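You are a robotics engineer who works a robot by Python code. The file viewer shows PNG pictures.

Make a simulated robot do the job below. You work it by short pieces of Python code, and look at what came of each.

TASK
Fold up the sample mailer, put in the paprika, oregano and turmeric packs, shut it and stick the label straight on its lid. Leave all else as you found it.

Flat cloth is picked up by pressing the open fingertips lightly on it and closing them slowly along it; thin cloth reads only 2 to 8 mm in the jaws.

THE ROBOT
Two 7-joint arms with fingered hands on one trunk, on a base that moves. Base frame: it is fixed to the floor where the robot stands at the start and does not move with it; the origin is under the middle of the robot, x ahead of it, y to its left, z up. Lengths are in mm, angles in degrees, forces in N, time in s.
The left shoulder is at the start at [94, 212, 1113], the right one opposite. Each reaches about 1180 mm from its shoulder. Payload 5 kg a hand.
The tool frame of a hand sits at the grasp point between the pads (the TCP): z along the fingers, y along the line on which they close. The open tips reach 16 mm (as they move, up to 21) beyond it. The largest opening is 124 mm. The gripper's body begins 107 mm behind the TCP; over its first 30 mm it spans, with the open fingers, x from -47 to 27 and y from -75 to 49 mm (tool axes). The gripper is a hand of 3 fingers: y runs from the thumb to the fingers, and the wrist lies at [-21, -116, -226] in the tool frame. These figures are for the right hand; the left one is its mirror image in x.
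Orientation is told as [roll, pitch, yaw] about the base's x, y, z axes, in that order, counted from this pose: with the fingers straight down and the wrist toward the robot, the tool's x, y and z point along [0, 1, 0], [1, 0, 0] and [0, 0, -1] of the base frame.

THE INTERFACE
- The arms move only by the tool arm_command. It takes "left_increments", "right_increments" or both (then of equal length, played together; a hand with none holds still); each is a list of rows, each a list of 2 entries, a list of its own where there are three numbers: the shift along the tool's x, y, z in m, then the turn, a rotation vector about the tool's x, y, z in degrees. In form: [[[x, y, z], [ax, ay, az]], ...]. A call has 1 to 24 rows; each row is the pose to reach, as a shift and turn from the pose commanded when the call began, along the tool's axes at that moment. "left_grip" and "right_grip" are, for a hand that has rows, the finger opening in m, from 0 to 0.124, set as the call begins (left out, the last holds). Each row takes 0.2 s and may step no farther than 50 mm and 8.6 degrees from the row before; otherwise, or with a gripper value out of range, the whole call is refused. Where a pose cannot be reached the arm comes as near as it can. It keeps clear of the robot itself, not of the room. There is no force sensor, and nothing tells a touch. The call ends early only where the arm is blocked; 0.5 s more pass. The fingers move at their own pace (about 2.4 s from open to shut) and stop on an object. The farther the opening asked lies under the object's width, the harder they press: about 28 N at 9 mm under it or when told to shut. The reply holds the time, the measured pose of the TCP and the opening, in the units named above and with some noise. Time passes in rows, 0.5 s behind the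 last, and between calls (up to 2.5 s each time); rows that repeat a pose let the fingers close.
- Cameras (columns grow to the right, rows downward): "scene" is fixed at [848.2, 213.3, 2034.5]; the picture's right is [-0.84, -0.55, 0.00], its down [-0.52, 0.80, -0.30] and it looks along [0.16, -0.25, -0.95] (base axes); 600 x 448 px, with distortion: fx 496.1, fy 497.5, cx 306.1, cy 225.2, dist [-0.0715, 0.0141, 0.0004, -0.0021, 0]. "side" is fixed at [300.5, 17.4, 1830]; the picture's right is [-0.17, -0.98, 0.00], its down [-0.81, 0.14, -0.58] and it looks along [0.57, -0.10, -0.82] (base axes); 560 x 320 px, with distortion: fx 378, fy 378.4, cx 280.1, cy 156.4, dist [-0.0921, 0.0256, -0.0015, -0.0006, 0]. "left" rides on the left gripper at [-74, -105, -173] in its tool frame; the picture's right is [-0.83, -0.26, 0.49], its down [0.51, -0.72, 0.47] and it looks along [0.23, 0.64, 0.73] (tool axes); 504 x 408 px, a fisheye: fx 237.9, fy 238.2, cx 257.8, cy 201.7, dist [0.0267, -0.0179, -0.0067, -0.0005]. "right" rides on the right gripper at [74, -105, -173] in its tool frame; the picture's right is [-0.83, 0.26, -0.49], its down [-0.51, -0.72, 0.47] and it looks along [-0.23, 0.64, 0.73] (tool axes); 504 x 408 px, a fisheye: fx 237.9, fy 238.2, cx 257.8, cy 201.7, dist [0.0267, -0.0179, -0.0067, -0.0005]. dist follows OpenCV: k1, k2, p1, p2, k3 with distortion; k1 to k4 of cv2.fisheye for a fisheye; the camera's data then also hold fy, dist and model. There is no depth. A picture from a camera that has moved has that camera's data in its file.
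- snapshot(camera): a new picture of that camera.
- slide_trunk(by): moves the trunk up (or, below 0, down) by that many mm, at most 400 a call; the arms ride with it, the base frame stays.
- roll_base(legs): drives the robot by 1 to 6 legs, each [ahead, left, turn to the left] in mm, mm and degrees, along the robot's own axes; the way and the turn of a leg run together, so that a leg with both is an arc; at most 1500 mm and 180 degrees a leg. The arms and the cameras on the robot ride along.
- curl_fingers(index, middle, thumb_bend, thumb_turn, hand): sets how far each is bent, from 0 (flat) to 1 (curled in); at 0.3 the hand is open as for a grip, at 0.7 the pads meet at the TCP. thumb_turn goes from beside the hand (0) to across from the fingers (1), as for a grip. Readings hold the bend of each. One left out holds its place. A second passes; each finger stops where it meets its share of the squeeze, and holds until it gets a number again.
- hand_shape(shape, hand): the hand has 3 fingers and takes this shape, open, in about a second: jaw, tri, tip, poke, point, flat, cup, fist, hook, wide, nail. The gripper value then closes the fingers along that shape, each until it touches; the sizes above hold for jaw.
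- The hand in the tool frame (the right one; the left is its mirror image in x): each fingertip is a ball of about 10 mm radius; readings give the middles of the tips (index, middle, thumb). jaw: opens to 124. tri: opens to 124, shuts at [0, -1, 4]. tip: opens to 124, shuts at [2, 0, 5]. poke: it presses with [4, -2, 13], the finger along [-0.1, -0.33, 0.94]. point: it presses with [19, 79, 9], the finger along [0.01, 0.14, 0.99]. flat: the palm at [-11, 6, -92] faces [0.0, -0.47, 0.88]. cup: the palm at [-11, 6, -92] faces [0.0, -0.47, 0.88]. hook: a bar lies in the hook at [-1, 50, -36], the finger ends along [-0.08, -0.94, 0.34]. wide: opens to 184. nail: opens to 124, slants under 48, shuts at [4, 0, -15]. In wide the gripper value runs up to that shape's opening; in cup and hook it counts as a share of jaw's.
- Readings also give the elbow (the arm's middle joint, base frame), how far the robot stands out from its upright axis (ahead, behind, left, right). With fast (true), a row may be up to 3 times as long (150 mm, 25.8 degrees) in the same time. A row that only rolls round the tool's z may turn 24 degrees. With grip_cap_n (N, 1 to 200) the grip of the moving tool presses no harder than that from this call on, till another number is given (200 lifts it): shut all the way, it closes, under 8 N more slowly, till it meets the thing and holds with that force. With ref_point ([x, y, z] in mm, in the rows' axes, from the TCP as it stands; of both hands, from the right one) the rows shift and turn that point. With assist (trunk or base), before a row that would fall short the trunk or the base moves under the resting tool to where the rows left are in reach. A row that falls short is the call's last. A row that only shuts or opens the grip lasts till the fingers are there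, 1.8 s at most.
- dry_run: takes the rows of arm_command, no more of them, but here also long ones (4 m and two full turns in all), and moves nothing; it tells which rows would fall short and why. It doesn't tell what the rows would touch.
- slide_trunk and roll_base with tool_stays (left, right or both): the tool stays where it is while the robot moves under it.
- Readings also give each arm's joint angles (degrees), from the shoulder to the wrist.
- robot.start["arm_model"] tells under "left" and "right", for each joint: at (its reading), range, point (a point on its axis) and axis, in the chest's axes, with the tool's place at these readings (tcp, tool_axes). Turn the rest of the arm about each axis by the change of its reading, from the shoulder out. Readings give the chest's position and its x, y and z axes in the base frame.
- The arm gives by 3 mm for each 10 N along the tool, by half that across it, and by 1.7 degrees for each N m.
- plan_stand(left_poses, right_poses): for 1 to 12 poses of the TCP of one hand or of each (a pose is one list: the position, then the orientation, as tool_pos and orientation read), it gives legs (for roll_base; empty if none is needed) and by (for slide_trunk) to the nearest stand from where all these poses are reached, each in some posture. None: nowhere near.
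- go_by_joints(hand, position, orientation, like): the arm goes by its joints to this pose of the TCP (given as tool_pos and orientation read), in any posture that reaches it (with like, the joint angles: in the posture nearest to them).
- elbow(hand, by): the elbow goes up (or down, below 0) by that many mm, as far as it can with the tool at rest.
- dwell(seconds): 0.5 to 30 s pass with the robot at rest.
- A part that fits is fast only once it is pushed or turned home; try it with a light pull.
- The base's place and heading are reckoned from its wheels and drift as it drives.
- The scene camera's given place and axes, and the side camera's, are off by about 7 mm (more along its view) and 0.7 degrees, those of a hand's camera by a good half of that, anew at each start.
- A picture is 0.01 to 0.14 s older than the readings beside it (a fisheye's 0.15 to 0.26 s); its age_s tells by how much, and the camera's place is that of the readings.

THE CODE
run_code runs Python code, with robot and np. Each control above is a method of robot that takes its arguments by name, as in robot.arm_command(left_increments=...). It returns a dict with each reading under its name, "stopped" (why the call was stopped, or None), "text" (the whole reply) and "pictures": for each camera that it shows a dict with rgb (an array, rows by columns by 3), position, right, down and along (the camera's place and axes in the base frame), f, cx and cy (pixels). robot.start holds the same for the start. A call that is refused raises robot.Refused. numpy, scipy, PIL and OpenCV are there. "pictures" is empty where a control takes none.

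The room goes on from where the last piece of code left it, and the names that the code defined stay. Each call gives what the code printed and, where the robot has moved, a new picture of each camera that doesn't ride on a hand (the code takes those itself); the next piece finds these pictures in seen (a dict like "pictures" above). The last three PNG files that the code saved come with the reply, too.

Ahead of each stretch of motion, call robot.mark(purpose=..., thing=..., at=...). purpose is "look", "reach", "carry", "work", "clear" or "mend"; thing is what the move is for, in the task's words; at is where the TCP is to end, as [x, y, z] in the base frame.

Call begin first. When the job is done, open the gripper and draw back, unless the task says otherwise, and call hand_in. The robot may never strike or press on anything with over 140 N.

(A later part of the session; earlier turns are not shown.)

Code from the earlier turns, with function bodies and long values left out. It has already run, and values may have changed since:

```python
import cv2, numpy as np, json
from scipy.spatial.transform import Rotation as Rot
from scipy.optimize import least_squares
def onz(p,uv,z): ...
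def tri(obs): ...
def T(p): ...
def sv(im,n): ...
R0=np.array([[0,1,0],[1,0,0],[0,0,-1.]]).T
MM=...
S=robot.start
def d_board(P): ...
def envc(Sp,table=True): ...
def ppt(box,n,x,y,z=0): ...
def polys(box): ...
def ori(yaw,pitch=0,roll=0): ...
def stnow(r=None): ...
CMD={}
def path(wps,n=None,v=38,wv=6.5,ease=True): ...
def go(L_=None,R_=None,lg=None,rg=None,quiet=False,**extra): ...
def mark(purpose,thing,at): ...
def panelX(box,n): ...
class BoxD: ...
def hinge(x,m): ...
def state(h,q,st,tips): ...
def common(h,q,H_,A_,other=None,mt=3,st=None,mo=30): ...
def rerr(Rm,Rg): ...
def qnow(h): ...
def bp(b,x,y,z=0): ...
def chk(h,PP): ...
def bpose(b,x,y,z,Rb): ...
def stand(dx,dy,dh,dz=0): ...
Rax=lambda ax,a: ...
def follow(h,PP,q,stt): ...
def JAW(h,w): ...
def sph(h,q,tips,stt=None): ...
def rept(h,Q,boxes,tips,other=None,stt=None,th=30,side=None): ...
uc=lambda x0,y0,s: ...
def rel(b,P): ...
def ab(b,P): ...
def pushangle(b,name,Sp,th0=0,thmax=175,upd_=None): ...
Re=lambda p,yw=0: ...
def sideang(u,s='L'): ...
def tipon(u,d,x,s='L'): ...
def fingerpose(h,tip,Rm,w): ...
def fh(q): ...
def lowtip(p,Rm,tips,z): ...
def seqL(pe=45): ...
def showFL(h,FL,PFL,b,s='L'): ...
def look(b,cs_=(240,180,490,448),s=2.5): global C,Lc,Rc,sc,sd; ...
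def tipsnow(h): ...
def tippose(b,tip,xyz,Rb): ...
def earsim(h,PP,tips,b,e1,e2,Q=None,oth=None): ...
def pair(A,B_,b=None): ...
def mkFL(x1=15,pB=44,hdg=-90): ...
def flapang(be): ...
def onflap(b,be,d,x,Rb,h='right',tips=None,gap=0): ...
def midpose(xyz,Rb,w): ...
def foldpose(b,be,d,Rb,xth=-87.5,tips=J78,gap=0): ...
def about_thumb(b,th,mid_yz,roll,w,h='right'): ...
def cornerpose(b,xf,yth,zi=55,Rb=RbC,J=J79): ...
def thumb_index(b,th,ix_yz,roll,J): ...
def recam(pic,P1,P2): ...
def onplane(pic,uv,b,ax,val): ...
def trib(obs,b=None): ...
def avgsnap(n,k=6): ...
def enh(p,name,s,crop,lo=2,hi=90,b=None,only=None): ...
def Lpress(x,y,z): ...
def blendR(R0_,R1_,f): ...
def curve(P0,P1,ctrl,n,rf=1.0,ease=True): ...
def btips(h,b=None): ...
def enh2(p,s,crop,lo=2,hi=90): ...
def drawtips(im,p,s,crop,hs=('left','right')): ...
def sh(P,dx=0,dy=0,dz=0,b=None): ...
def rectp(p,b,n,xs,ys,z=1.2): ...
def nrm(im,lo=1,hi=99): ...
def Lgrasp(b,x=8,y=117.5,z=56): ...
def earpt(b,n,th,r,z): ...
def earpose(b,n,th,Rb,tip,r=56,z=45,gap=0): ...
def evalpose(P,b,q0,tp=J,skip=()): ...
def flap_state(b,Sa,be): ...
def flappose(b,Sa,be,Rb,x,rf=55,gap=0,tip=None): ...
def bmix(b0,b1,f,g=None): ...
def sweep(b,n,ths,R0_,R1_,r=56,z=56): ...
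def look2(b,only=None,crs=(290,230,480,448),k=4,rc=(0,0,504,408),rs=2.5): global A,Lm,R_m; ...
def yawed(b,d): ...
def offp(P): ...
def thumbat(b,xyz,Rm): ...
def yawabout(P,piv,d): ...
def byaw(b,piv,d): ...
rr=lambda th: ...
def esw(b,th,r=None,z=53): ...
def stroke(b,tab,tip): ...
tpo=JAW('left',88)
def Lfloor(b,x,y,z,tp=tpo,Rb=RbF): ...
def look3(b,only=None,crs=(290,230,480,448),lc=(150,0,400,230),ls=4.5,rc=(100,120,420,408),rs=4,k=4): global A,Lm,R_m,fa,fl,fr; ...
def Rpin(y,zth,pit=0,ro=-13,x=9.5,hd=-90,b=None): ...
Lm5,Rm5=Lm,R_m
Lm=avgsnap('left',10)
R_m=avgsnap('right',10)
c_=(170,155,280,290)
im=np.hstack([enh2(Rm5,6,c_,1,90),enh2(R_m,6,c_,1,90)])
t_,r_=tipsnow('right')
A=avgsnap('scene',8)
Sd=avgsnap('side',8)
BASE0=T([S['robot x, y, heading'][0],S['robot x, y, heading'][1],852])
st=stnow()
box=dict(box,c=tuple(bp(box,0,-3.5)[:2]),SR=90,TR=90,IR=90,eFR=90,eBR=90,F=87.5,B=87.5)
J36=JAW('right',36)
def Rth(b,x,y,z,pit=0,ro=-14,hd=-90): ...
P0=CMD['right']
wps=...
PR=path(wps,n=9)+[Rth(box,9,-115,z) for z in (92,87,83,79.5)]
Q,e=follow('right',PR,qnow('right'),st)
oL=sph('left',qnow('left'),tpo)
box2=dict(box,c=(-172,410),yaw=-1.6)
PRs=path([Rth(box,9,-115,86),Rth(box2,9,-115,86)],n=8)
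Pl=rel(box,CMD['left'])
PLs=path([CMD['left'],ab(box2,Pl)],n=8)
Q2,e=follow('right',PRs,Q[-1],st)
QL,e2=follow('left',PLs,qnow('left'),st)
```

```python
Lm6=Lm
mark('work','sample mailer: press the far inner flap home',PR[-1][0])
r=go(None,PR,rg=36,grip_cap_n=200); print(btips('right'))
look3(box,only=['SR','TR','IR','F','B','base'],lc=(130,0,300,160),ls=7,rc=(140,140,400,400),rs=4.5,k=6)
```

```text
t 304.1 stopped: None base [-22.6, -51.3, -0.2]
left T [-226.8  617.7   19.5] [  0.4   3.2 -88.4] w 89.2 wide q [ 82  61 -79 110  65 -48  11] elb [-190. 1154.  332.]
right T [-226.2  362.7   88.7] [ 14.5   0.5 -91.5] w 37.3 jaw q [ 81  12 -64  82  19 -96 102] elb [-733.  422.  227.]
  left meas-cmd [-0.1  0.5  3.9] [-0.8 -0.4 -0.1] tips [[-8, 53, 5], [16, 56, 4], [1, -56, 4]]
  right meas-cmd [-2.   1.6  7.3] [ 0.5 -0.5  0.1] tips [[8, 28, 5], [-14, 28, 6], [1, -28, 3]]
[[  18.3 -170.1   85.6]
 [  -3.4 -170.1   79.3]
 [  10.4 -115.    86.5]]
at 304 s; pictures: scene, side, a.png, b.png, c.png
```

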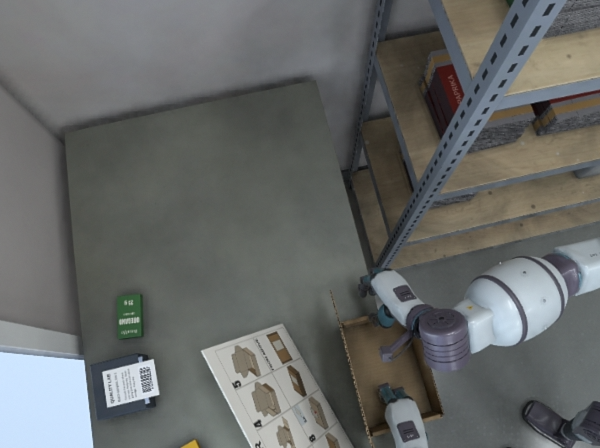

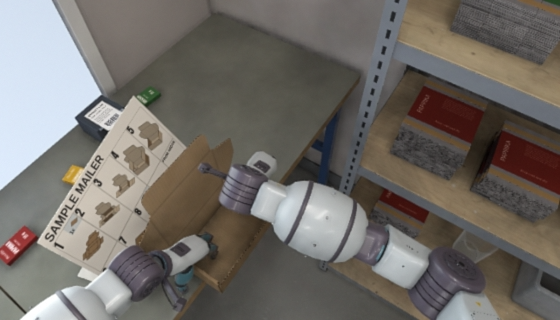

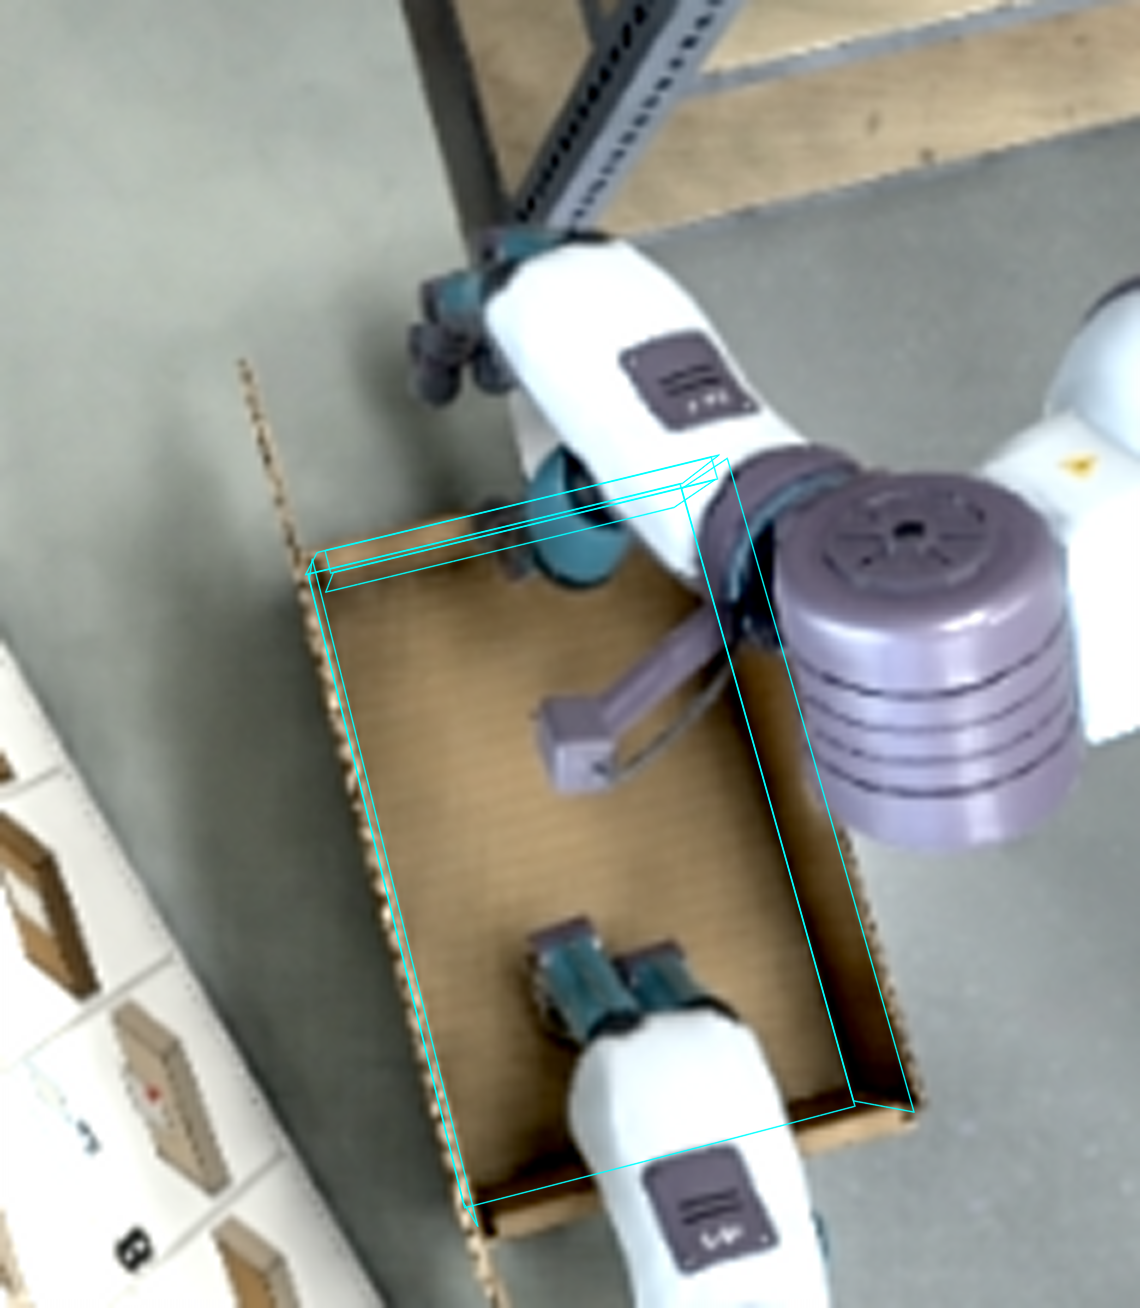

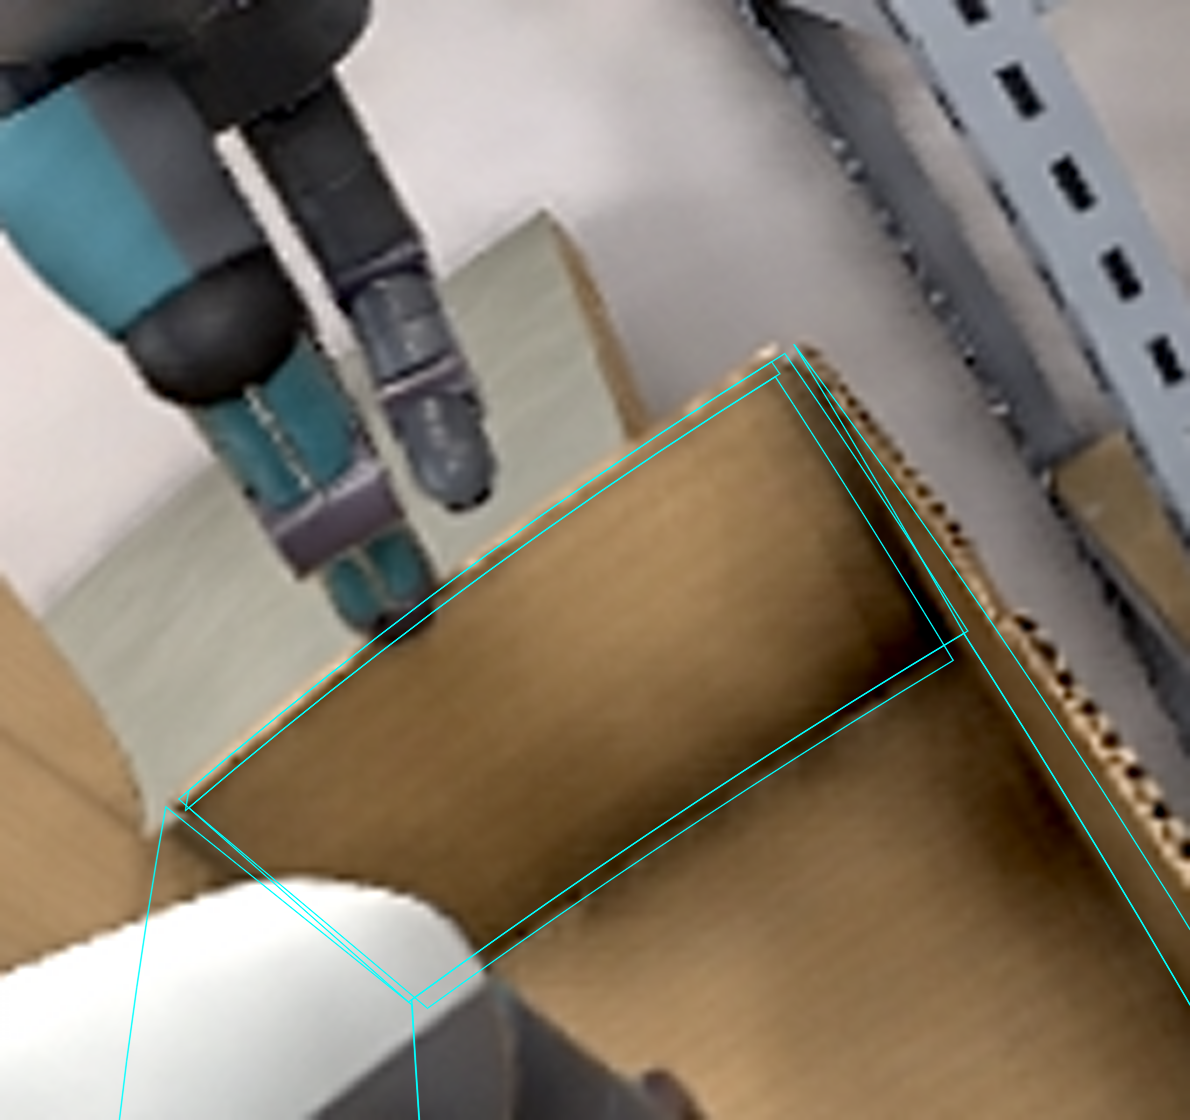

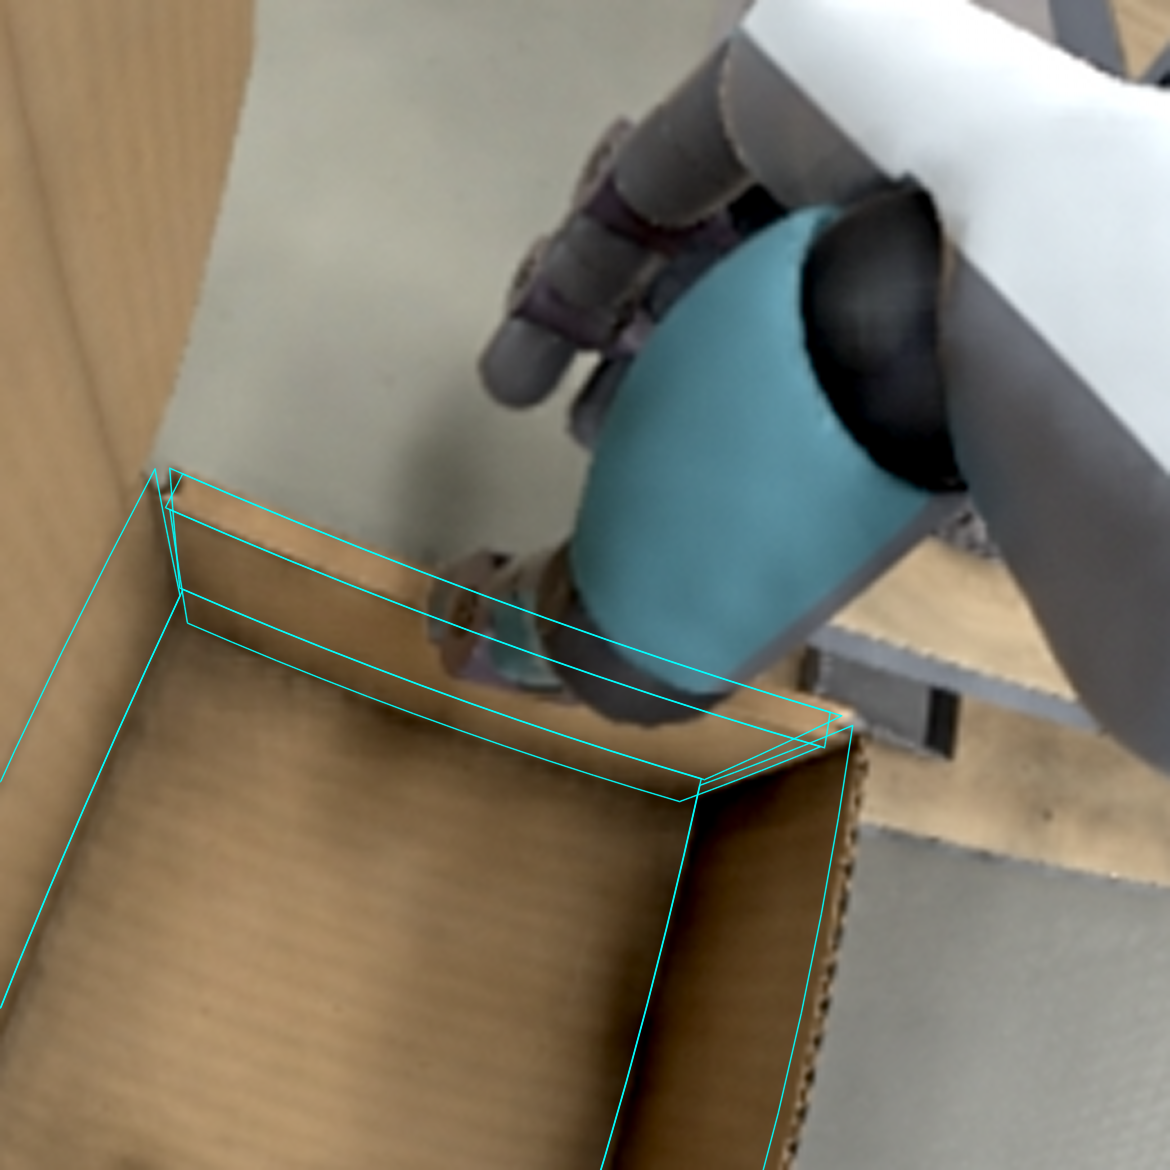

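```python
A=avgsnap('scene',12); Sd=avgsnap('side',12)
sv(enh2(A,7,(80,280,220,448),1,97),'a.png')
sv(enh2(Sd,7,(0,70,175,280),1,97)[:, :],'b.png')
```

```text
at 304 s; pictures: a.png, b.png
```

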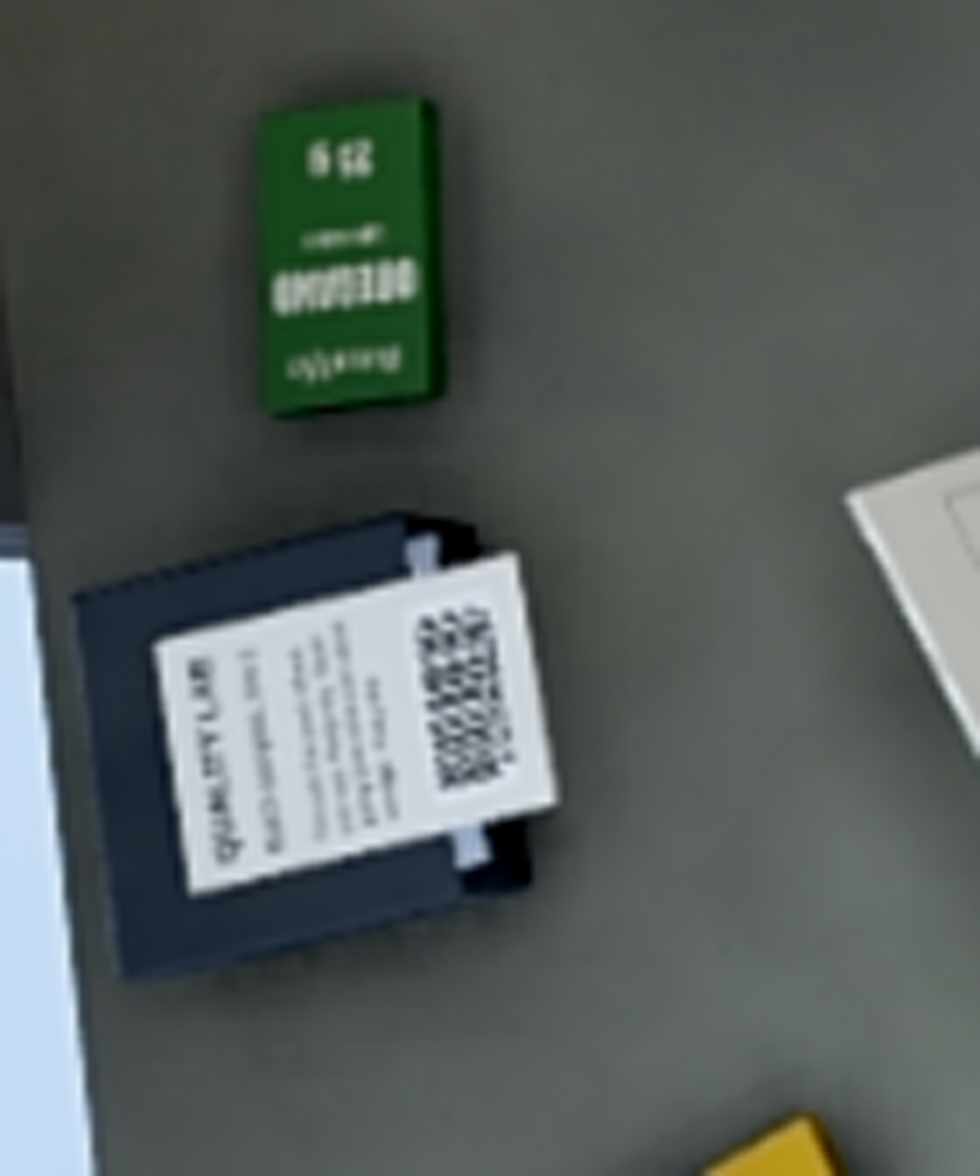

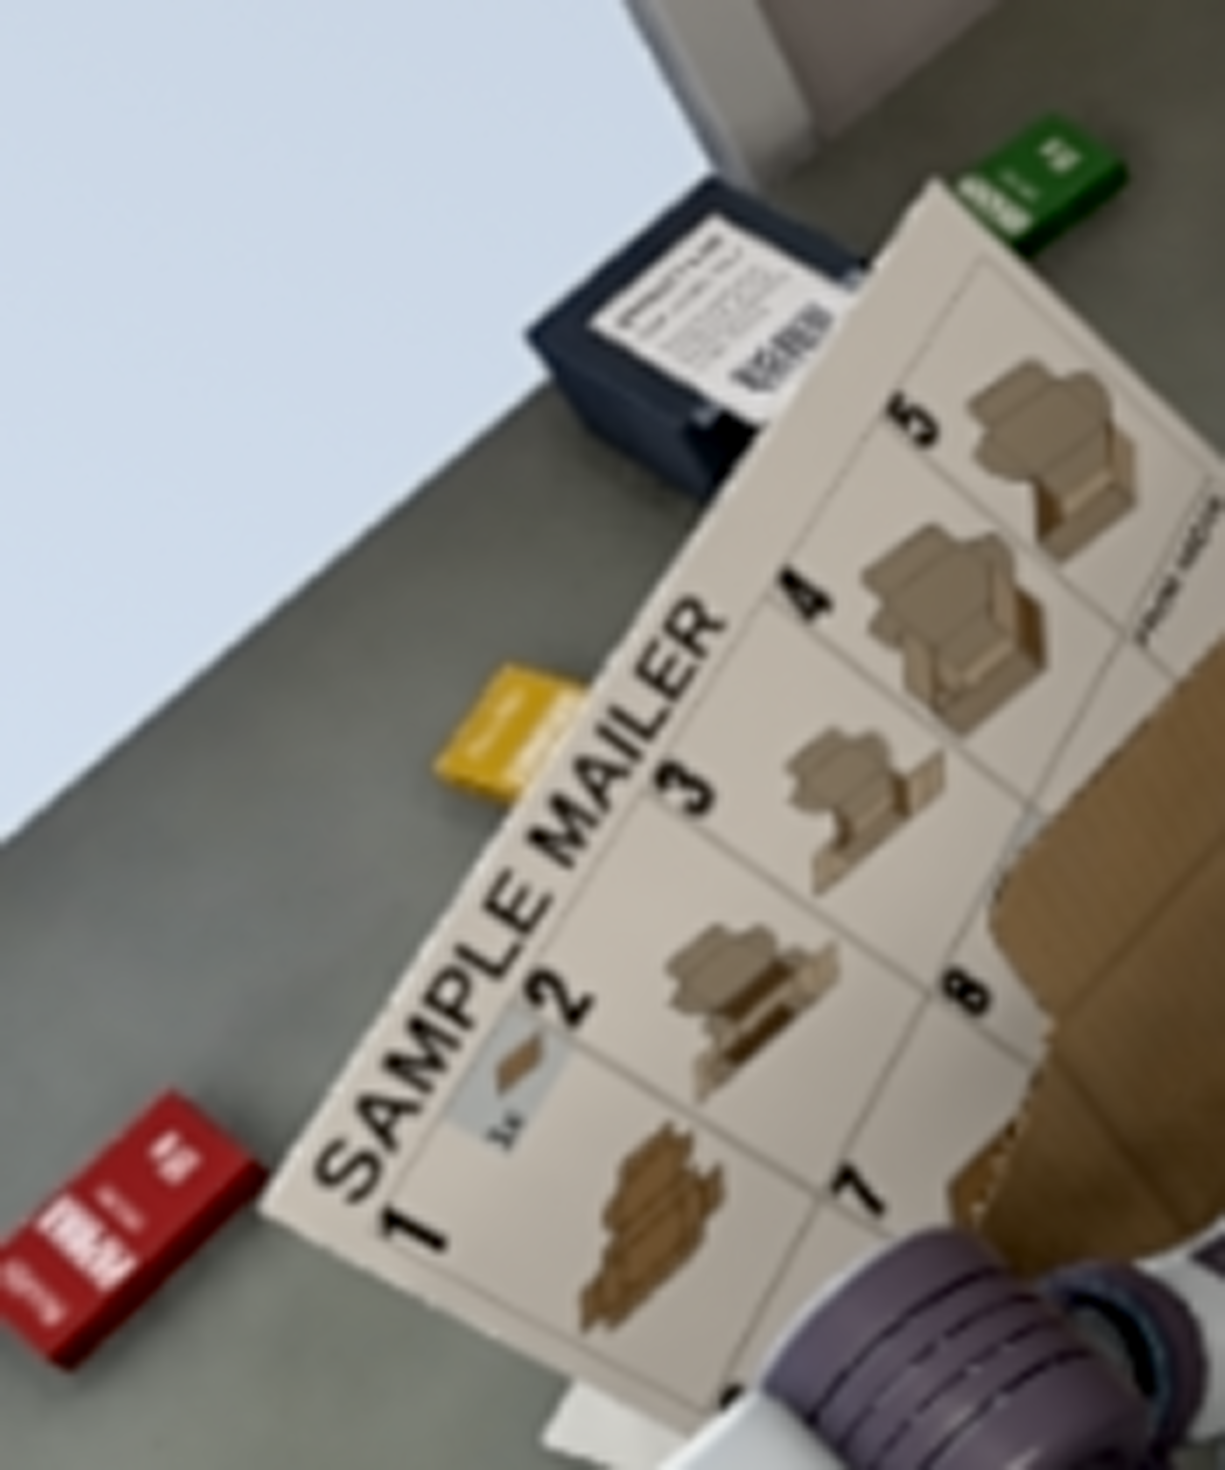

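```python
ga=uc(80,280,7); gs=uc(0,70,7)
def zT(p,uv,z): return T(onz(p,uv,z+852)) 
try:
    for nm,p,g,pts,z in (('oreg',A,ga,[(258,114),(420,96),(427,393),(268,412)],20),('oregS',Sd,gs,[(1052,112),(1125,160)],20),('turmA',A,ga,[(808,1112),(700,1168)],20),('turmS',Sd,gs,[(507,662),(432,765),(590,688),(515,797)],20),('papr',Sd,gs,[(170,1088),(255,1155),(55,1355),(0,1310),(0,1240)],20)):
        print(nm,[zT(p,g(*uv),z).round(0).tolist() for uv in pts])
except Exception as e: print(e)
```

```text
oreg [[[340.0, 186.0, 20.0]], [[285.0, 193.0, 20.0]], [[299.0, 292.0, 20.0]], [[352.0, 285.0, 20.0]]]
oregS [[[336.0, 188.0, 20.0]], [[280.0, 194.0, 20.0]]]
turmA [[[219.0, 542.0, 20.0]], [[255.0, 550.0, 20.0]]]
turmS [[[315.0, 568.0, 20.0]], [[301.0, 622.0, 20.0]], [[271.0, 557.0, 20.0]], [[257.0, 613.0, 20.0]]]
papr [[[274.0, 785.0, 20.0]], [[220.0, 784.0, 20.0]], [[220.0, 882.0, 20.0]], [[255.0, 884.0, 20.0]], [[279.0, 866.0, 20.0]]]
at 304 s; pictures: none, as the robot has not moved
```

```python
for nm,a_,s_ in (('lab BR',(152,643),(718,215)),('lab BL',(192,895),(590,322)),('lab FL',(558,803),(762,428)),('disp BR',(72,598),(712,175)),('disp BL',(122,978),(524,333)),('disp FL',(460,897),(688,420))):
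    X,res=tri([(A,ga(*a_)),(Sd,gs(*s_))]); print(nm,T(X).round(0),np.round(res,1).tolist())
for z in (60,70):
    print(z,[zT(A,ga(*uv),z)[0].round(0).tolist() for uv in [(152,643),(515,552),(558,803),(192,895),(72,598),(405,512),(460,897),(122,978),(422,540),(473,865)]])
print([zT(A,ga(*uv),0)[0].round(0).tolist() for uv in [(475,525),(530,885)]])
print('toe',zT(A,np.array([1150,900])/2.2,-852+30),BASE0)
print(MM['left']['p'],MM['right']['p'])
```

```text
lab BR [379. 354.  73.] [[0.3, -0.9], [-0.6, 0.2]]
lab BL [377. 432.  77.] [[0.2, -0.4], [-0.3, 0.1]]
lab FL [263. 433.  74.] [[0.1, -0.3], [-0.2, 0.1]]
disp BR [403. 335.  70.] [[0.1, -0.3], [-0.2, 0.1]]
disp BL [404. 451.  72.] [[0.1, -0.2], [-0.2, 0.1]]
disp FL [295. 450.  76.] [[0.5, -1.6], [-1.1, 0.4]]
60 [[385.0, 354.0, 60.0], [267.0, 355.0, 60.0], [267.0, 433.0, 60.0], [384.0, 432.0, 60.0], [408.0, 334.0, 60.0], [299.0, 334.0, 60.0], [302.0, 453.0, 60.0], [409.0, 451.0, 60.0], [296.0, 344.0, 60.0], [296.0, 445.0, 60.0]]
70 [[381.0, 355.0, 70.0], [264.0, 356.0, 70.0], [264.0, 433.0, 70.0], [380.0, 433.0, 70.0], [404.0, 336.0, 70.0], [296.0, 335.0, 70.0], [299.0, 453.0, 70.0], [405.0, 452.0, 70.0], [292.0, 345.0, 70.0], [293.0, 445.0, 70.0]]
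[[296.0, 336.0, 0.0], [298.0, 453.0, 0.0]]
toe [[-820.3077811   804.98235821 -822.        ]] [-836.14601535  958.19555708    0.        ]
[[ 20.  127.9   0. ]
 [ 20.  211.7   0. ]
 [132.2 300.6  10.5]
 [402.5 493.4  66.7]
 [426.5 425.8 193.6]
 [415.2 247.9 435.3]
 [467.5 247.9 418.1]] [[  20.  -128.     0. ]
 [  20.  -211.7    0. ]
 [  -2.9 -340.7   58.6]
 [ -27.7 -637.1  216.7]
 [  88.9 -572.   275.3]
 [ 311.2 -383.6  348.1]
 [ 363.4 -383.6  331. ]]
at 304 s; pictures: none, as the robot has not moved
```

```python
HEAD0=np.degrees(np.arctan2(st[1][1,0],st[1][0,0])); print(HEAD0)
def standT(X,Y,hd,dz=0): return stand(X-BASE0[0],Y-BASE0[1],hd-HEAD0,dz)
PK={'pap':dict(c=(248,834),yaw=90.5),'ore':dict(c=(319,239),yaw=82.5),'tur':dict(c=(260,582),yaw=14.5)}
def d_disp(P): return np.linalg.norm(np.maximum(np.abs(P-[335,394,36])-[71,59,37],0),axis=-1)
def solveq(h,stt,task,tips,b=None,q0s=(),other=None,mb=25,mt=3,extra=None):
    bd=BoxD(b) if b else None; best=None
    def f(q):
        p,Rm,H_,A_=state(h,q,stt,tips); Sp=np.r_[H_,A_[2:]]
        r=[task(p,Rm),common(h,q,H_,A_,other,mt=mt)]
        if bd: r.append(0.5*hinge(bd.d(Sp).min(0),mb))
        if extra: r.append(extra(q,p,Rm,H_,A_))
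        r.append([0.05*hinge(abs(q[5]),30)*3,0.02*q[4],0.02*q[6]])
        return np.concatenate(r)
    for q0 in q0s:
        so=least_squares(f,q0,max_nfev=40,bounds=(MM[h]['rng'][:,0]+1,MM[h]['rng'][:,1]-1))
        if best is None or so.cost<best.cost: best=so
    return best.x,best.cost
def angs(Rm):
    M=Rm@R0.T; # yaw, pitch, roll as in ori
    a=Rot.from_matrix(M).as_euler('ZXY',degrees=True); return np.array([a[0],-a[2],-a[1]])
print(angs(ori(-70,10,-20)))
def packtask(k,hd):
    c=np.array([*PK[k]['c'],17.])
    def t(p,Rm):
        a=angs(Rm); return np.r_[2*(p-c),3*((a[0]-hd+180)%360-180),3*hinge(6-abs(a[1]),0),0.1*a[1],0.25*a[2],2*hinge(30-abs(a[2]),0)]
    return t
qL0=[np.array([82,50,-70,70,60,-50,10.]),np.array([80,30,-60,60,0,-70,0.]),np.array([100,40,-40,50,40,-80,-40.])]
qR0=[np.array([80,20,-60,70,20,-80,100.]),np.array([80,30,-60,60,0,-70,0.])]
import time; t0=time.time()
for X,Y,hd in ((-620,640,-10),(-560,640,-10),(-500,640,-10),(-560,740,-15),(-500,740,-15),(-560,740,-30)):
    stt=standT(X,Y,hd); out=[]
    for h,k,g,q0s in (('left','pap',0.5,qL0),('left','tur',-75.5,qL0),('right','ore',-7.5,qR0)):
        q,c=solveq(h,stt,packtask(k,g),JAW(h,80),box2,q0s)
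        p,Rm,H_,A_=state(h,q,stt,JAW(h,80)); Sp=np.r_[H_,A_[2:]]; e=envc(Sp)
        out.append(f"{k}: c{c:.0f} {q.round().astype(int).tolist()} a{angs(Rm).round().astype(int).tolist()} bd{e['board']:.0f} sh{e['shelf']:.0f} bx{BoxD(box2).d(Sp).min():.0f}")
    print((X,Y,hd)); print('\n'.join('    '+o for o in out))
print(time.time()-t0)
```

```text
-48.234731423179845
[-70.  10. -20.]
(-620, 640, -10)
    pap: c0 [54, 38, -27, 92, 26, -74, 34] a[1, 1, 0] bd53 sh649 bx260
    tur: c8 [116, 24, -132, 65, 152, -30, -63] a[-75, -1, -2] bd32 sh614 bx234
    ore: c2 [111, 25, -124, 55, 82, -30, 43] a[-8, 1, 1] bd98 sh45 bx42
(-560, 640, -10)
    pap: c1 [51, 46, -34, 102, 29, -74, 44] a[1, 1, 0] bd66 sh665 bx260
    tur: c3 [103, 36, -104, 77, 111, -37, -37] a[-75, 1, 0] bd35 sh639 bx240
    ore: c2 [114, 33, -124, 71, 66, -33, 58] a[-8, 1, 1] bd100 sh45 bx75
(-500, 640, -10)
    pap: c1 [51, 54, -40, 111, 30, -73, 54] a[1, 1, 0] bd66 sh680 bx260
    tur: c1 [76, 38, -64, 89, 79, -57, -26] a[-75, 1, 0] bd35 sh652 bx241
    ore: c2 [102, 43, -102, 83, 48, -49, 57] a[-8, 1, 5] bd89 sh44 bx77
(-560, 740, -15)
    pap: c1 [52, 43, -36, 104, 24, -79, 51] a[0, 1, 0] bd66 sh747 bx260
    tur: c1 [82, 32, -68, 76, 81, -54, -26] a[-75, 1, 0] bd35 sh717 bx241
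    ore: c2 [111, 29, -123, 58, 87, -27, 33] a[-8, 1, 0] bd91 sh96 bx25
(-500, 740, -15)
    pap: c1 [52, 50, -42, 113, 25, -80, 60] a[1, 1, 0] bd66 sh762 bx260
    tur: c1 [65, 27, -44, 88, 62, -69, -24] a[-75, 1, 0] bd47 sh719 bx240
    ore: c1 [93, 41, -87, 72, 59, -44, 35] a[-7, 1, 0] bd101 sh67 bx25
(-560, 740, -30)
    pap: c1 [41, 69, -34, 111, 31, -71, 70] a[1, 1, 0] bd66 sh738 bx260
    tur: c1 [56, 37, -26, 87, 64, -71, -28] a[-75, 1, 0] bd35 sh687 bx240
    ore: c197 [101, 12, -108, 40, 117, -24, -1] a[-8, 8, -16] bd109 sh77 bx-3
10.488215446472168
at 304 s; pictures: none, as the robot has not moved
```

```python
def lidst(b,phi,a=None,t=None):
    d=dict(b,lid=180-b['B']-phi)
    if a is not None: d['dL']=d['dR']=a
    if t is not None: d['tuck']=t
    return d
def dustpose(b,h,phi,a,ah,gam,s=100,d=42,tilt=0):
    n='dL' if h=='left' else 'dR'; sg=1 if h=='left' else -1
    bb=lidst(b,phi,a); p=ppt(bb,n,154+s,sg*(110+d),0); Rf=panelX(lidst(b,phi,ah),n)[0]
    es,ed,nin=Rf[:,0],sg*Rf[:,1],Rf[:,2]
    y=nin*sg; g=np.radians(gam); z=-(np.cos(g)*es+np.sin(g)*ed); Rm=np.c_[np.cross(y,z),y,z]@Rax('x',tilt)
    return (p-Rm@np.array([0,0,4.]),Rm),bb
def posetask(P): return lambda p,Rm: np.r_[2*(p-P[0]),8*rerr(Rm,P[1])]
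seqC=[(93,25,30,20),(93,60,60,20),(93,93,88,20),(72,93,88,20),(52,93,88,18)]
for h in ('left','right'):
    print(h,[angs(dustpose(box2,h,*c)[0][1]).round().tolist() for c in seqC])
qLs=qL0+[np.array([82,61,-79,110,65,-48,11.]),np.array([60,60,-60,100,90,-40,30.])]; qRs=qR0+[np.array([60,25,-49,95,0,-60,120.])]
for X,Y,hd in ((-570,690,-12),(-620,740,-25),(-700,780,-35),(-780,860,-42)):
    stt=standT(X,Y,hd); print((X,Y,hd))
    for h,q0s in (('left',qLs),('right',qRs)):
        PP=[dustpose(box2,h,*c) for c in seqC]
        q,c=solveq(h,stt,posetask(PP[2][0]),JAW(h,4),None,q0s)
        Qa,e1=follow(h,[PP[1][0],PP[0][0]],q,stt); Qb,e2=follow(h,[PP[3][0],PP[4][0]],q,stt)
        for q_,(P,bb) in zip([Qa[1],q,Qb[1]],[PP[0],PP[2],PP[4]]):
            p,Rm,H_,A_=state(h,q_,stt,JAW(h,4)); Sp=np.r_[H_,A_[2:]]; e=envc(Sp)
            print('   ',h,q_.round().astype(int).tolist(),'err',round(max(e1,e2)),'bd',round(e['board']),'sh',round(e['shelf']),'wrist',H_[0,:3].round().tolist(),'elb',A_[8,:3].round().tolist())
```

```text
left [[-151.0, 3.0, -18.0], [-121.0, 2.0, -17.0], [-94.0, 0.0, -17.0], [-94.0, -1.0, -38.0], [-95.0, -2.0, -56.0]]
right [[-33.0, -3.0, -18.0], [-62.0, -2.0, -17.0], [-90.0, -0.0, -17.0], [-89.0, 1.0, -38.0], [-88.0, 2.0, -56.0]]
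(-570, 690, -12)
    left [67, 31, -45, 122, 95, -91, -68] err 46 bd -5 sh 456 wrist [-15.0, 663.0, 399.0] elb [-111.0, 1034.0, 177.0]
    left [62, 23, -48, 138, 48, -94, -6] err 46 bd 45 sh 393 wrist [-166.0, 635.0, 407.0] elb [-134.0, 978.0, 127.0]
    left [61, 22, -88, 142, -15, -93, -6] err 46 bd 67 sh 305 wrist [-351.0, 596.0, 258.0] elb [-152.0, 961.0, 105.0]
    right [47, -21, 38, 140, -8, -113, -18] err 88 bd 126 sh 136 wrist [-249.0, 260.0, 369.0] elb [-308.0, 570.0, 57.0]
    right [36, -18, 4, 143, -55, -113, 36] err 88 bd 172 sh 249 wrist [-210.0, 416.0, 395.0] elb [-383.0, 576.0, 20.0]
    right [-8, -21, 9, 142, -29, -38, 82] err 88 bd 137 sh 184 wrist [-355.0, 429.0, 150.0] elb [-710.0, 671.0, 41.0]
(-620, 740, -25)
    left [62, 37, -35, 119, 94, -91, -68] err 26 bd -5 sh 456 wrist [-15.0, 663.0, 399.0] elb [-112.0, 1033.0, 176.0]
    left [58, 29, -39, 135, 47, -94, -6] err 26 bd 47 sh 393 wrist [-166.0, 636.0, 407.0] elb [-138.0, 978.0, 127.0]
    left [55, 28, -73, 142, -13, -92, -9] err 26 bd 88 sh 317 wrist [-352.0, 615.0, 269.0] elb [-171.0, 980.0, 95.0]
    right [47, 2, 10, 122, 16, -113, 13] err 11 bd 169 sh 79 wrist [-249.0, 237.0, 396.0] elb [-453.0, 400.0, 38.0]
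    right [41, -16, -4, 130, -46, -111, 43] err 11 bd 177 sh 246 wrist [-221.0, 416.0, 394.0] elb [-432.0, 561.0, 32.0]
    right [9, -17, 4, 142, -18, -62, 66] err 11 bd 192 sh 160 wrist [-385.0, 419.0, 233.0] elb [-661.0, 671.0, -5.0]
(-700, 780, -35)
    left [58, 40, -24, 110, 93, -95, -73] err 0 bd 9 sh 456 wrist [-15.0, 663.0, 399.0] elb [-157.0, 1018.0, 175.0]
    left [54, 33, -26, 128, 48, -93, -13] err 0 bd 73 sh 393 wrist [-166.0, 636.0, 407.0] elb [-188.0, 979.0, 127.0]
    left [44, 35, -51, 141, -7, -84, -16] err 0 bd 144 sh 332 wrist [-357.0, 641.0, 280.0] elb [-242.0, 1022.0, 87.0]
    right [57, -4, 0, 103, 13, -103, 12] err 0 bd 169 sh 78 wrist [-248.0, 237.0, 396.0] elb [-507.0, 422.0, 87.0]
    right [50, -14, -14, 111, -37, -109, 55] err 0 bd 177 sh 222 wrist [-221.0, 416.0, 395.0] elb [-498.0, 526.0, 66.0]
    right [22, -10, -8, 128, -20, -66, 74] err 0 bd 201 sh 155 wrist [-393.0, 421.0, 241.0] elb [-693.0, 619.0, -18.0]
(-780, 860, -42)
    left [62, 36, -18, 96, 88, -99, -78] err 0 bd 26 sh 456 wrist [-15.0, 663.0, 399.0] elb [-207.0, 995.0, 177.0]
    left [56, 30, -19, 115, 45, -92, -21] err 0 bd 100 sh 393 wrist [-166.0, 636.0, 407.0] elb [-248.0, 969.0, 127.0]
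    left [44, 33, -39, 130, -2, -79, -21] err 0 bd 147 sh 332 wrist [-357.0, 641.0, 280.0] elb [-300.0, 1032.0, 82.0]
    right [87, 23, -56, 76, 56, -69, 39] err 0 bd 169 sh -7 wrist [-249.0, 237.0, 396.0] elb [-677.0, 266.0, 286.0]
    right [83, 15, -58, 88, 19, -104, 101] err 0 bd 177 sh 45 wrist [-220.0, 416.0, 395.0] elb [-627.0, 313.0, 252.0]
    right [61, 30, -55, 110, -5, -73, 128] err 0 bd 201 sh 38 wrist [-393.0, 421.0, 241.0] elb [-809.0, 311.0, 137.0]
at 304 s; pictures: none, as the robot has not moved
```

```python
box2=dict(box,c=(-170,416),yaw=-1.6)
PR1=[Rth(box,9,-115,z) for z in (77,74.5,74.5,79,83)]
mark('work','sample mailer: press the far inner flap home',PR1[2][0])
r=go(None,PR1); print(btips('right'))
Pl=rel(box,CMD['left']); Pr=rel(box,CMD['right'])
PRs=path([CMD['right'],ab(box2,Pr)],n=10); PLs=path([CMD['left'],ab(box2,Pl)],n=10)
Q2,e=follow('right',PRs,qnow('right'),st); QL,e2=follow('left',PLs,qnow('left'),st); print(e,e2)
rept('right',Q2[-1:],box2,J36,other=sph('left',QL[-1],tpo),th=20); rept('left',QL[-1:],box2,tpo,th=20)
mark('carry','sample mailer: slide it fully onto the table',PRs[-1][0])
r=go(PLs,PRs); print(btips('right',box2),btips('left',box2))
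look3(box2,only=['SR','TR','IR','F','B','base','TL','lid'],crs=(260,210,450,428),lc=(130,0,400,260),ls=4.5,rc=(100,140,420,408),rs=4,k=6)
```

```text
t 305.5 stopped: None base [-22.5, -51.3, -0.2]
left T [-224.9  616.7   20. ] [  0.5   3.1 -88.3] w 89.3 wide q [ 82  61 -79 110  65 -48  11] elb [-190. 1154.  332.]
right T [-225.9  362.    90.8] [ 14.2   0.3 -91.4] w 35.0 jaw q [ 81  12 -64  82  19 -96 101] elb [-728.  421.  225.]
  left meas-cmd [ 1.8 -0.5  4.4] [-0.9 -0.5 -0. ] tips [[-8, 54, 5], [14, 54, 6], [1, -56, 4]]
  right meas-cmd [-1.8  0.9  5.9] [ 0.3 -0.2  0.2] tips [[8, 28, 5], [-14, 28, 6], [0, -29, 4]]
[[  18.6 -170.8   87.8]
 [  -3.2 -170.9   81.6]
 [  10.  -114.3   87.4]]
0.2950085249702163 0.27666282488579136
0 [11, -144, 85] [86, 5, -64, 59, 20, -84, 94]  | eFR:16#26 eBR:4#26 SR:-4#26 TR:-6#26 IR:-5#26
0 [1, 112, 16] [85, 51, -78, 93, 73, -49, 2] table:-3 | base:-5#19 SL:16#21 TL:16#21 IL:19#4 dL:16#1
t 308.0 stopped: None base [-22.5, -51.3, -0.2]
left T [-166.1  526.    19.1] [  0.2   3.1 -88.7] w 90.5 wide q [ 85  51 -78  93  73 -49   1] elb [-184. 1065.  315.]
right T [-164.4  273.6   89.5] [ 14.1   0.2 -91.3] w 35.2 jaw q [ 87   6 -63  60  20 -84  94] elb [-676.  432.  271.]
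  left meas-cmd [-0.6 -1.7  3.5] [-0.9 -0.2 -0.3] tips [[-8, 54, 5], [16, 56, 5], [1, -55, 5]]
  right meas-cmd [-1.1  2.   4.6] [ 0.2 -0.1  0.3] tips [[8, 28, 5], [-14, 28, 6], [-1, -29, 2]]
[[  19.2 -169.7   86.5]
 [  -2.5 -169.8   80.3]
 [   9.2 -113.4   87.4]] [[ -4.2  55.9  11. ]
 [ 20.2  55.6  11.5]
 [ -1.1 165.1  17.3]]
at 308 s; pictures: scene, side, a.png, b.png, c.png
```

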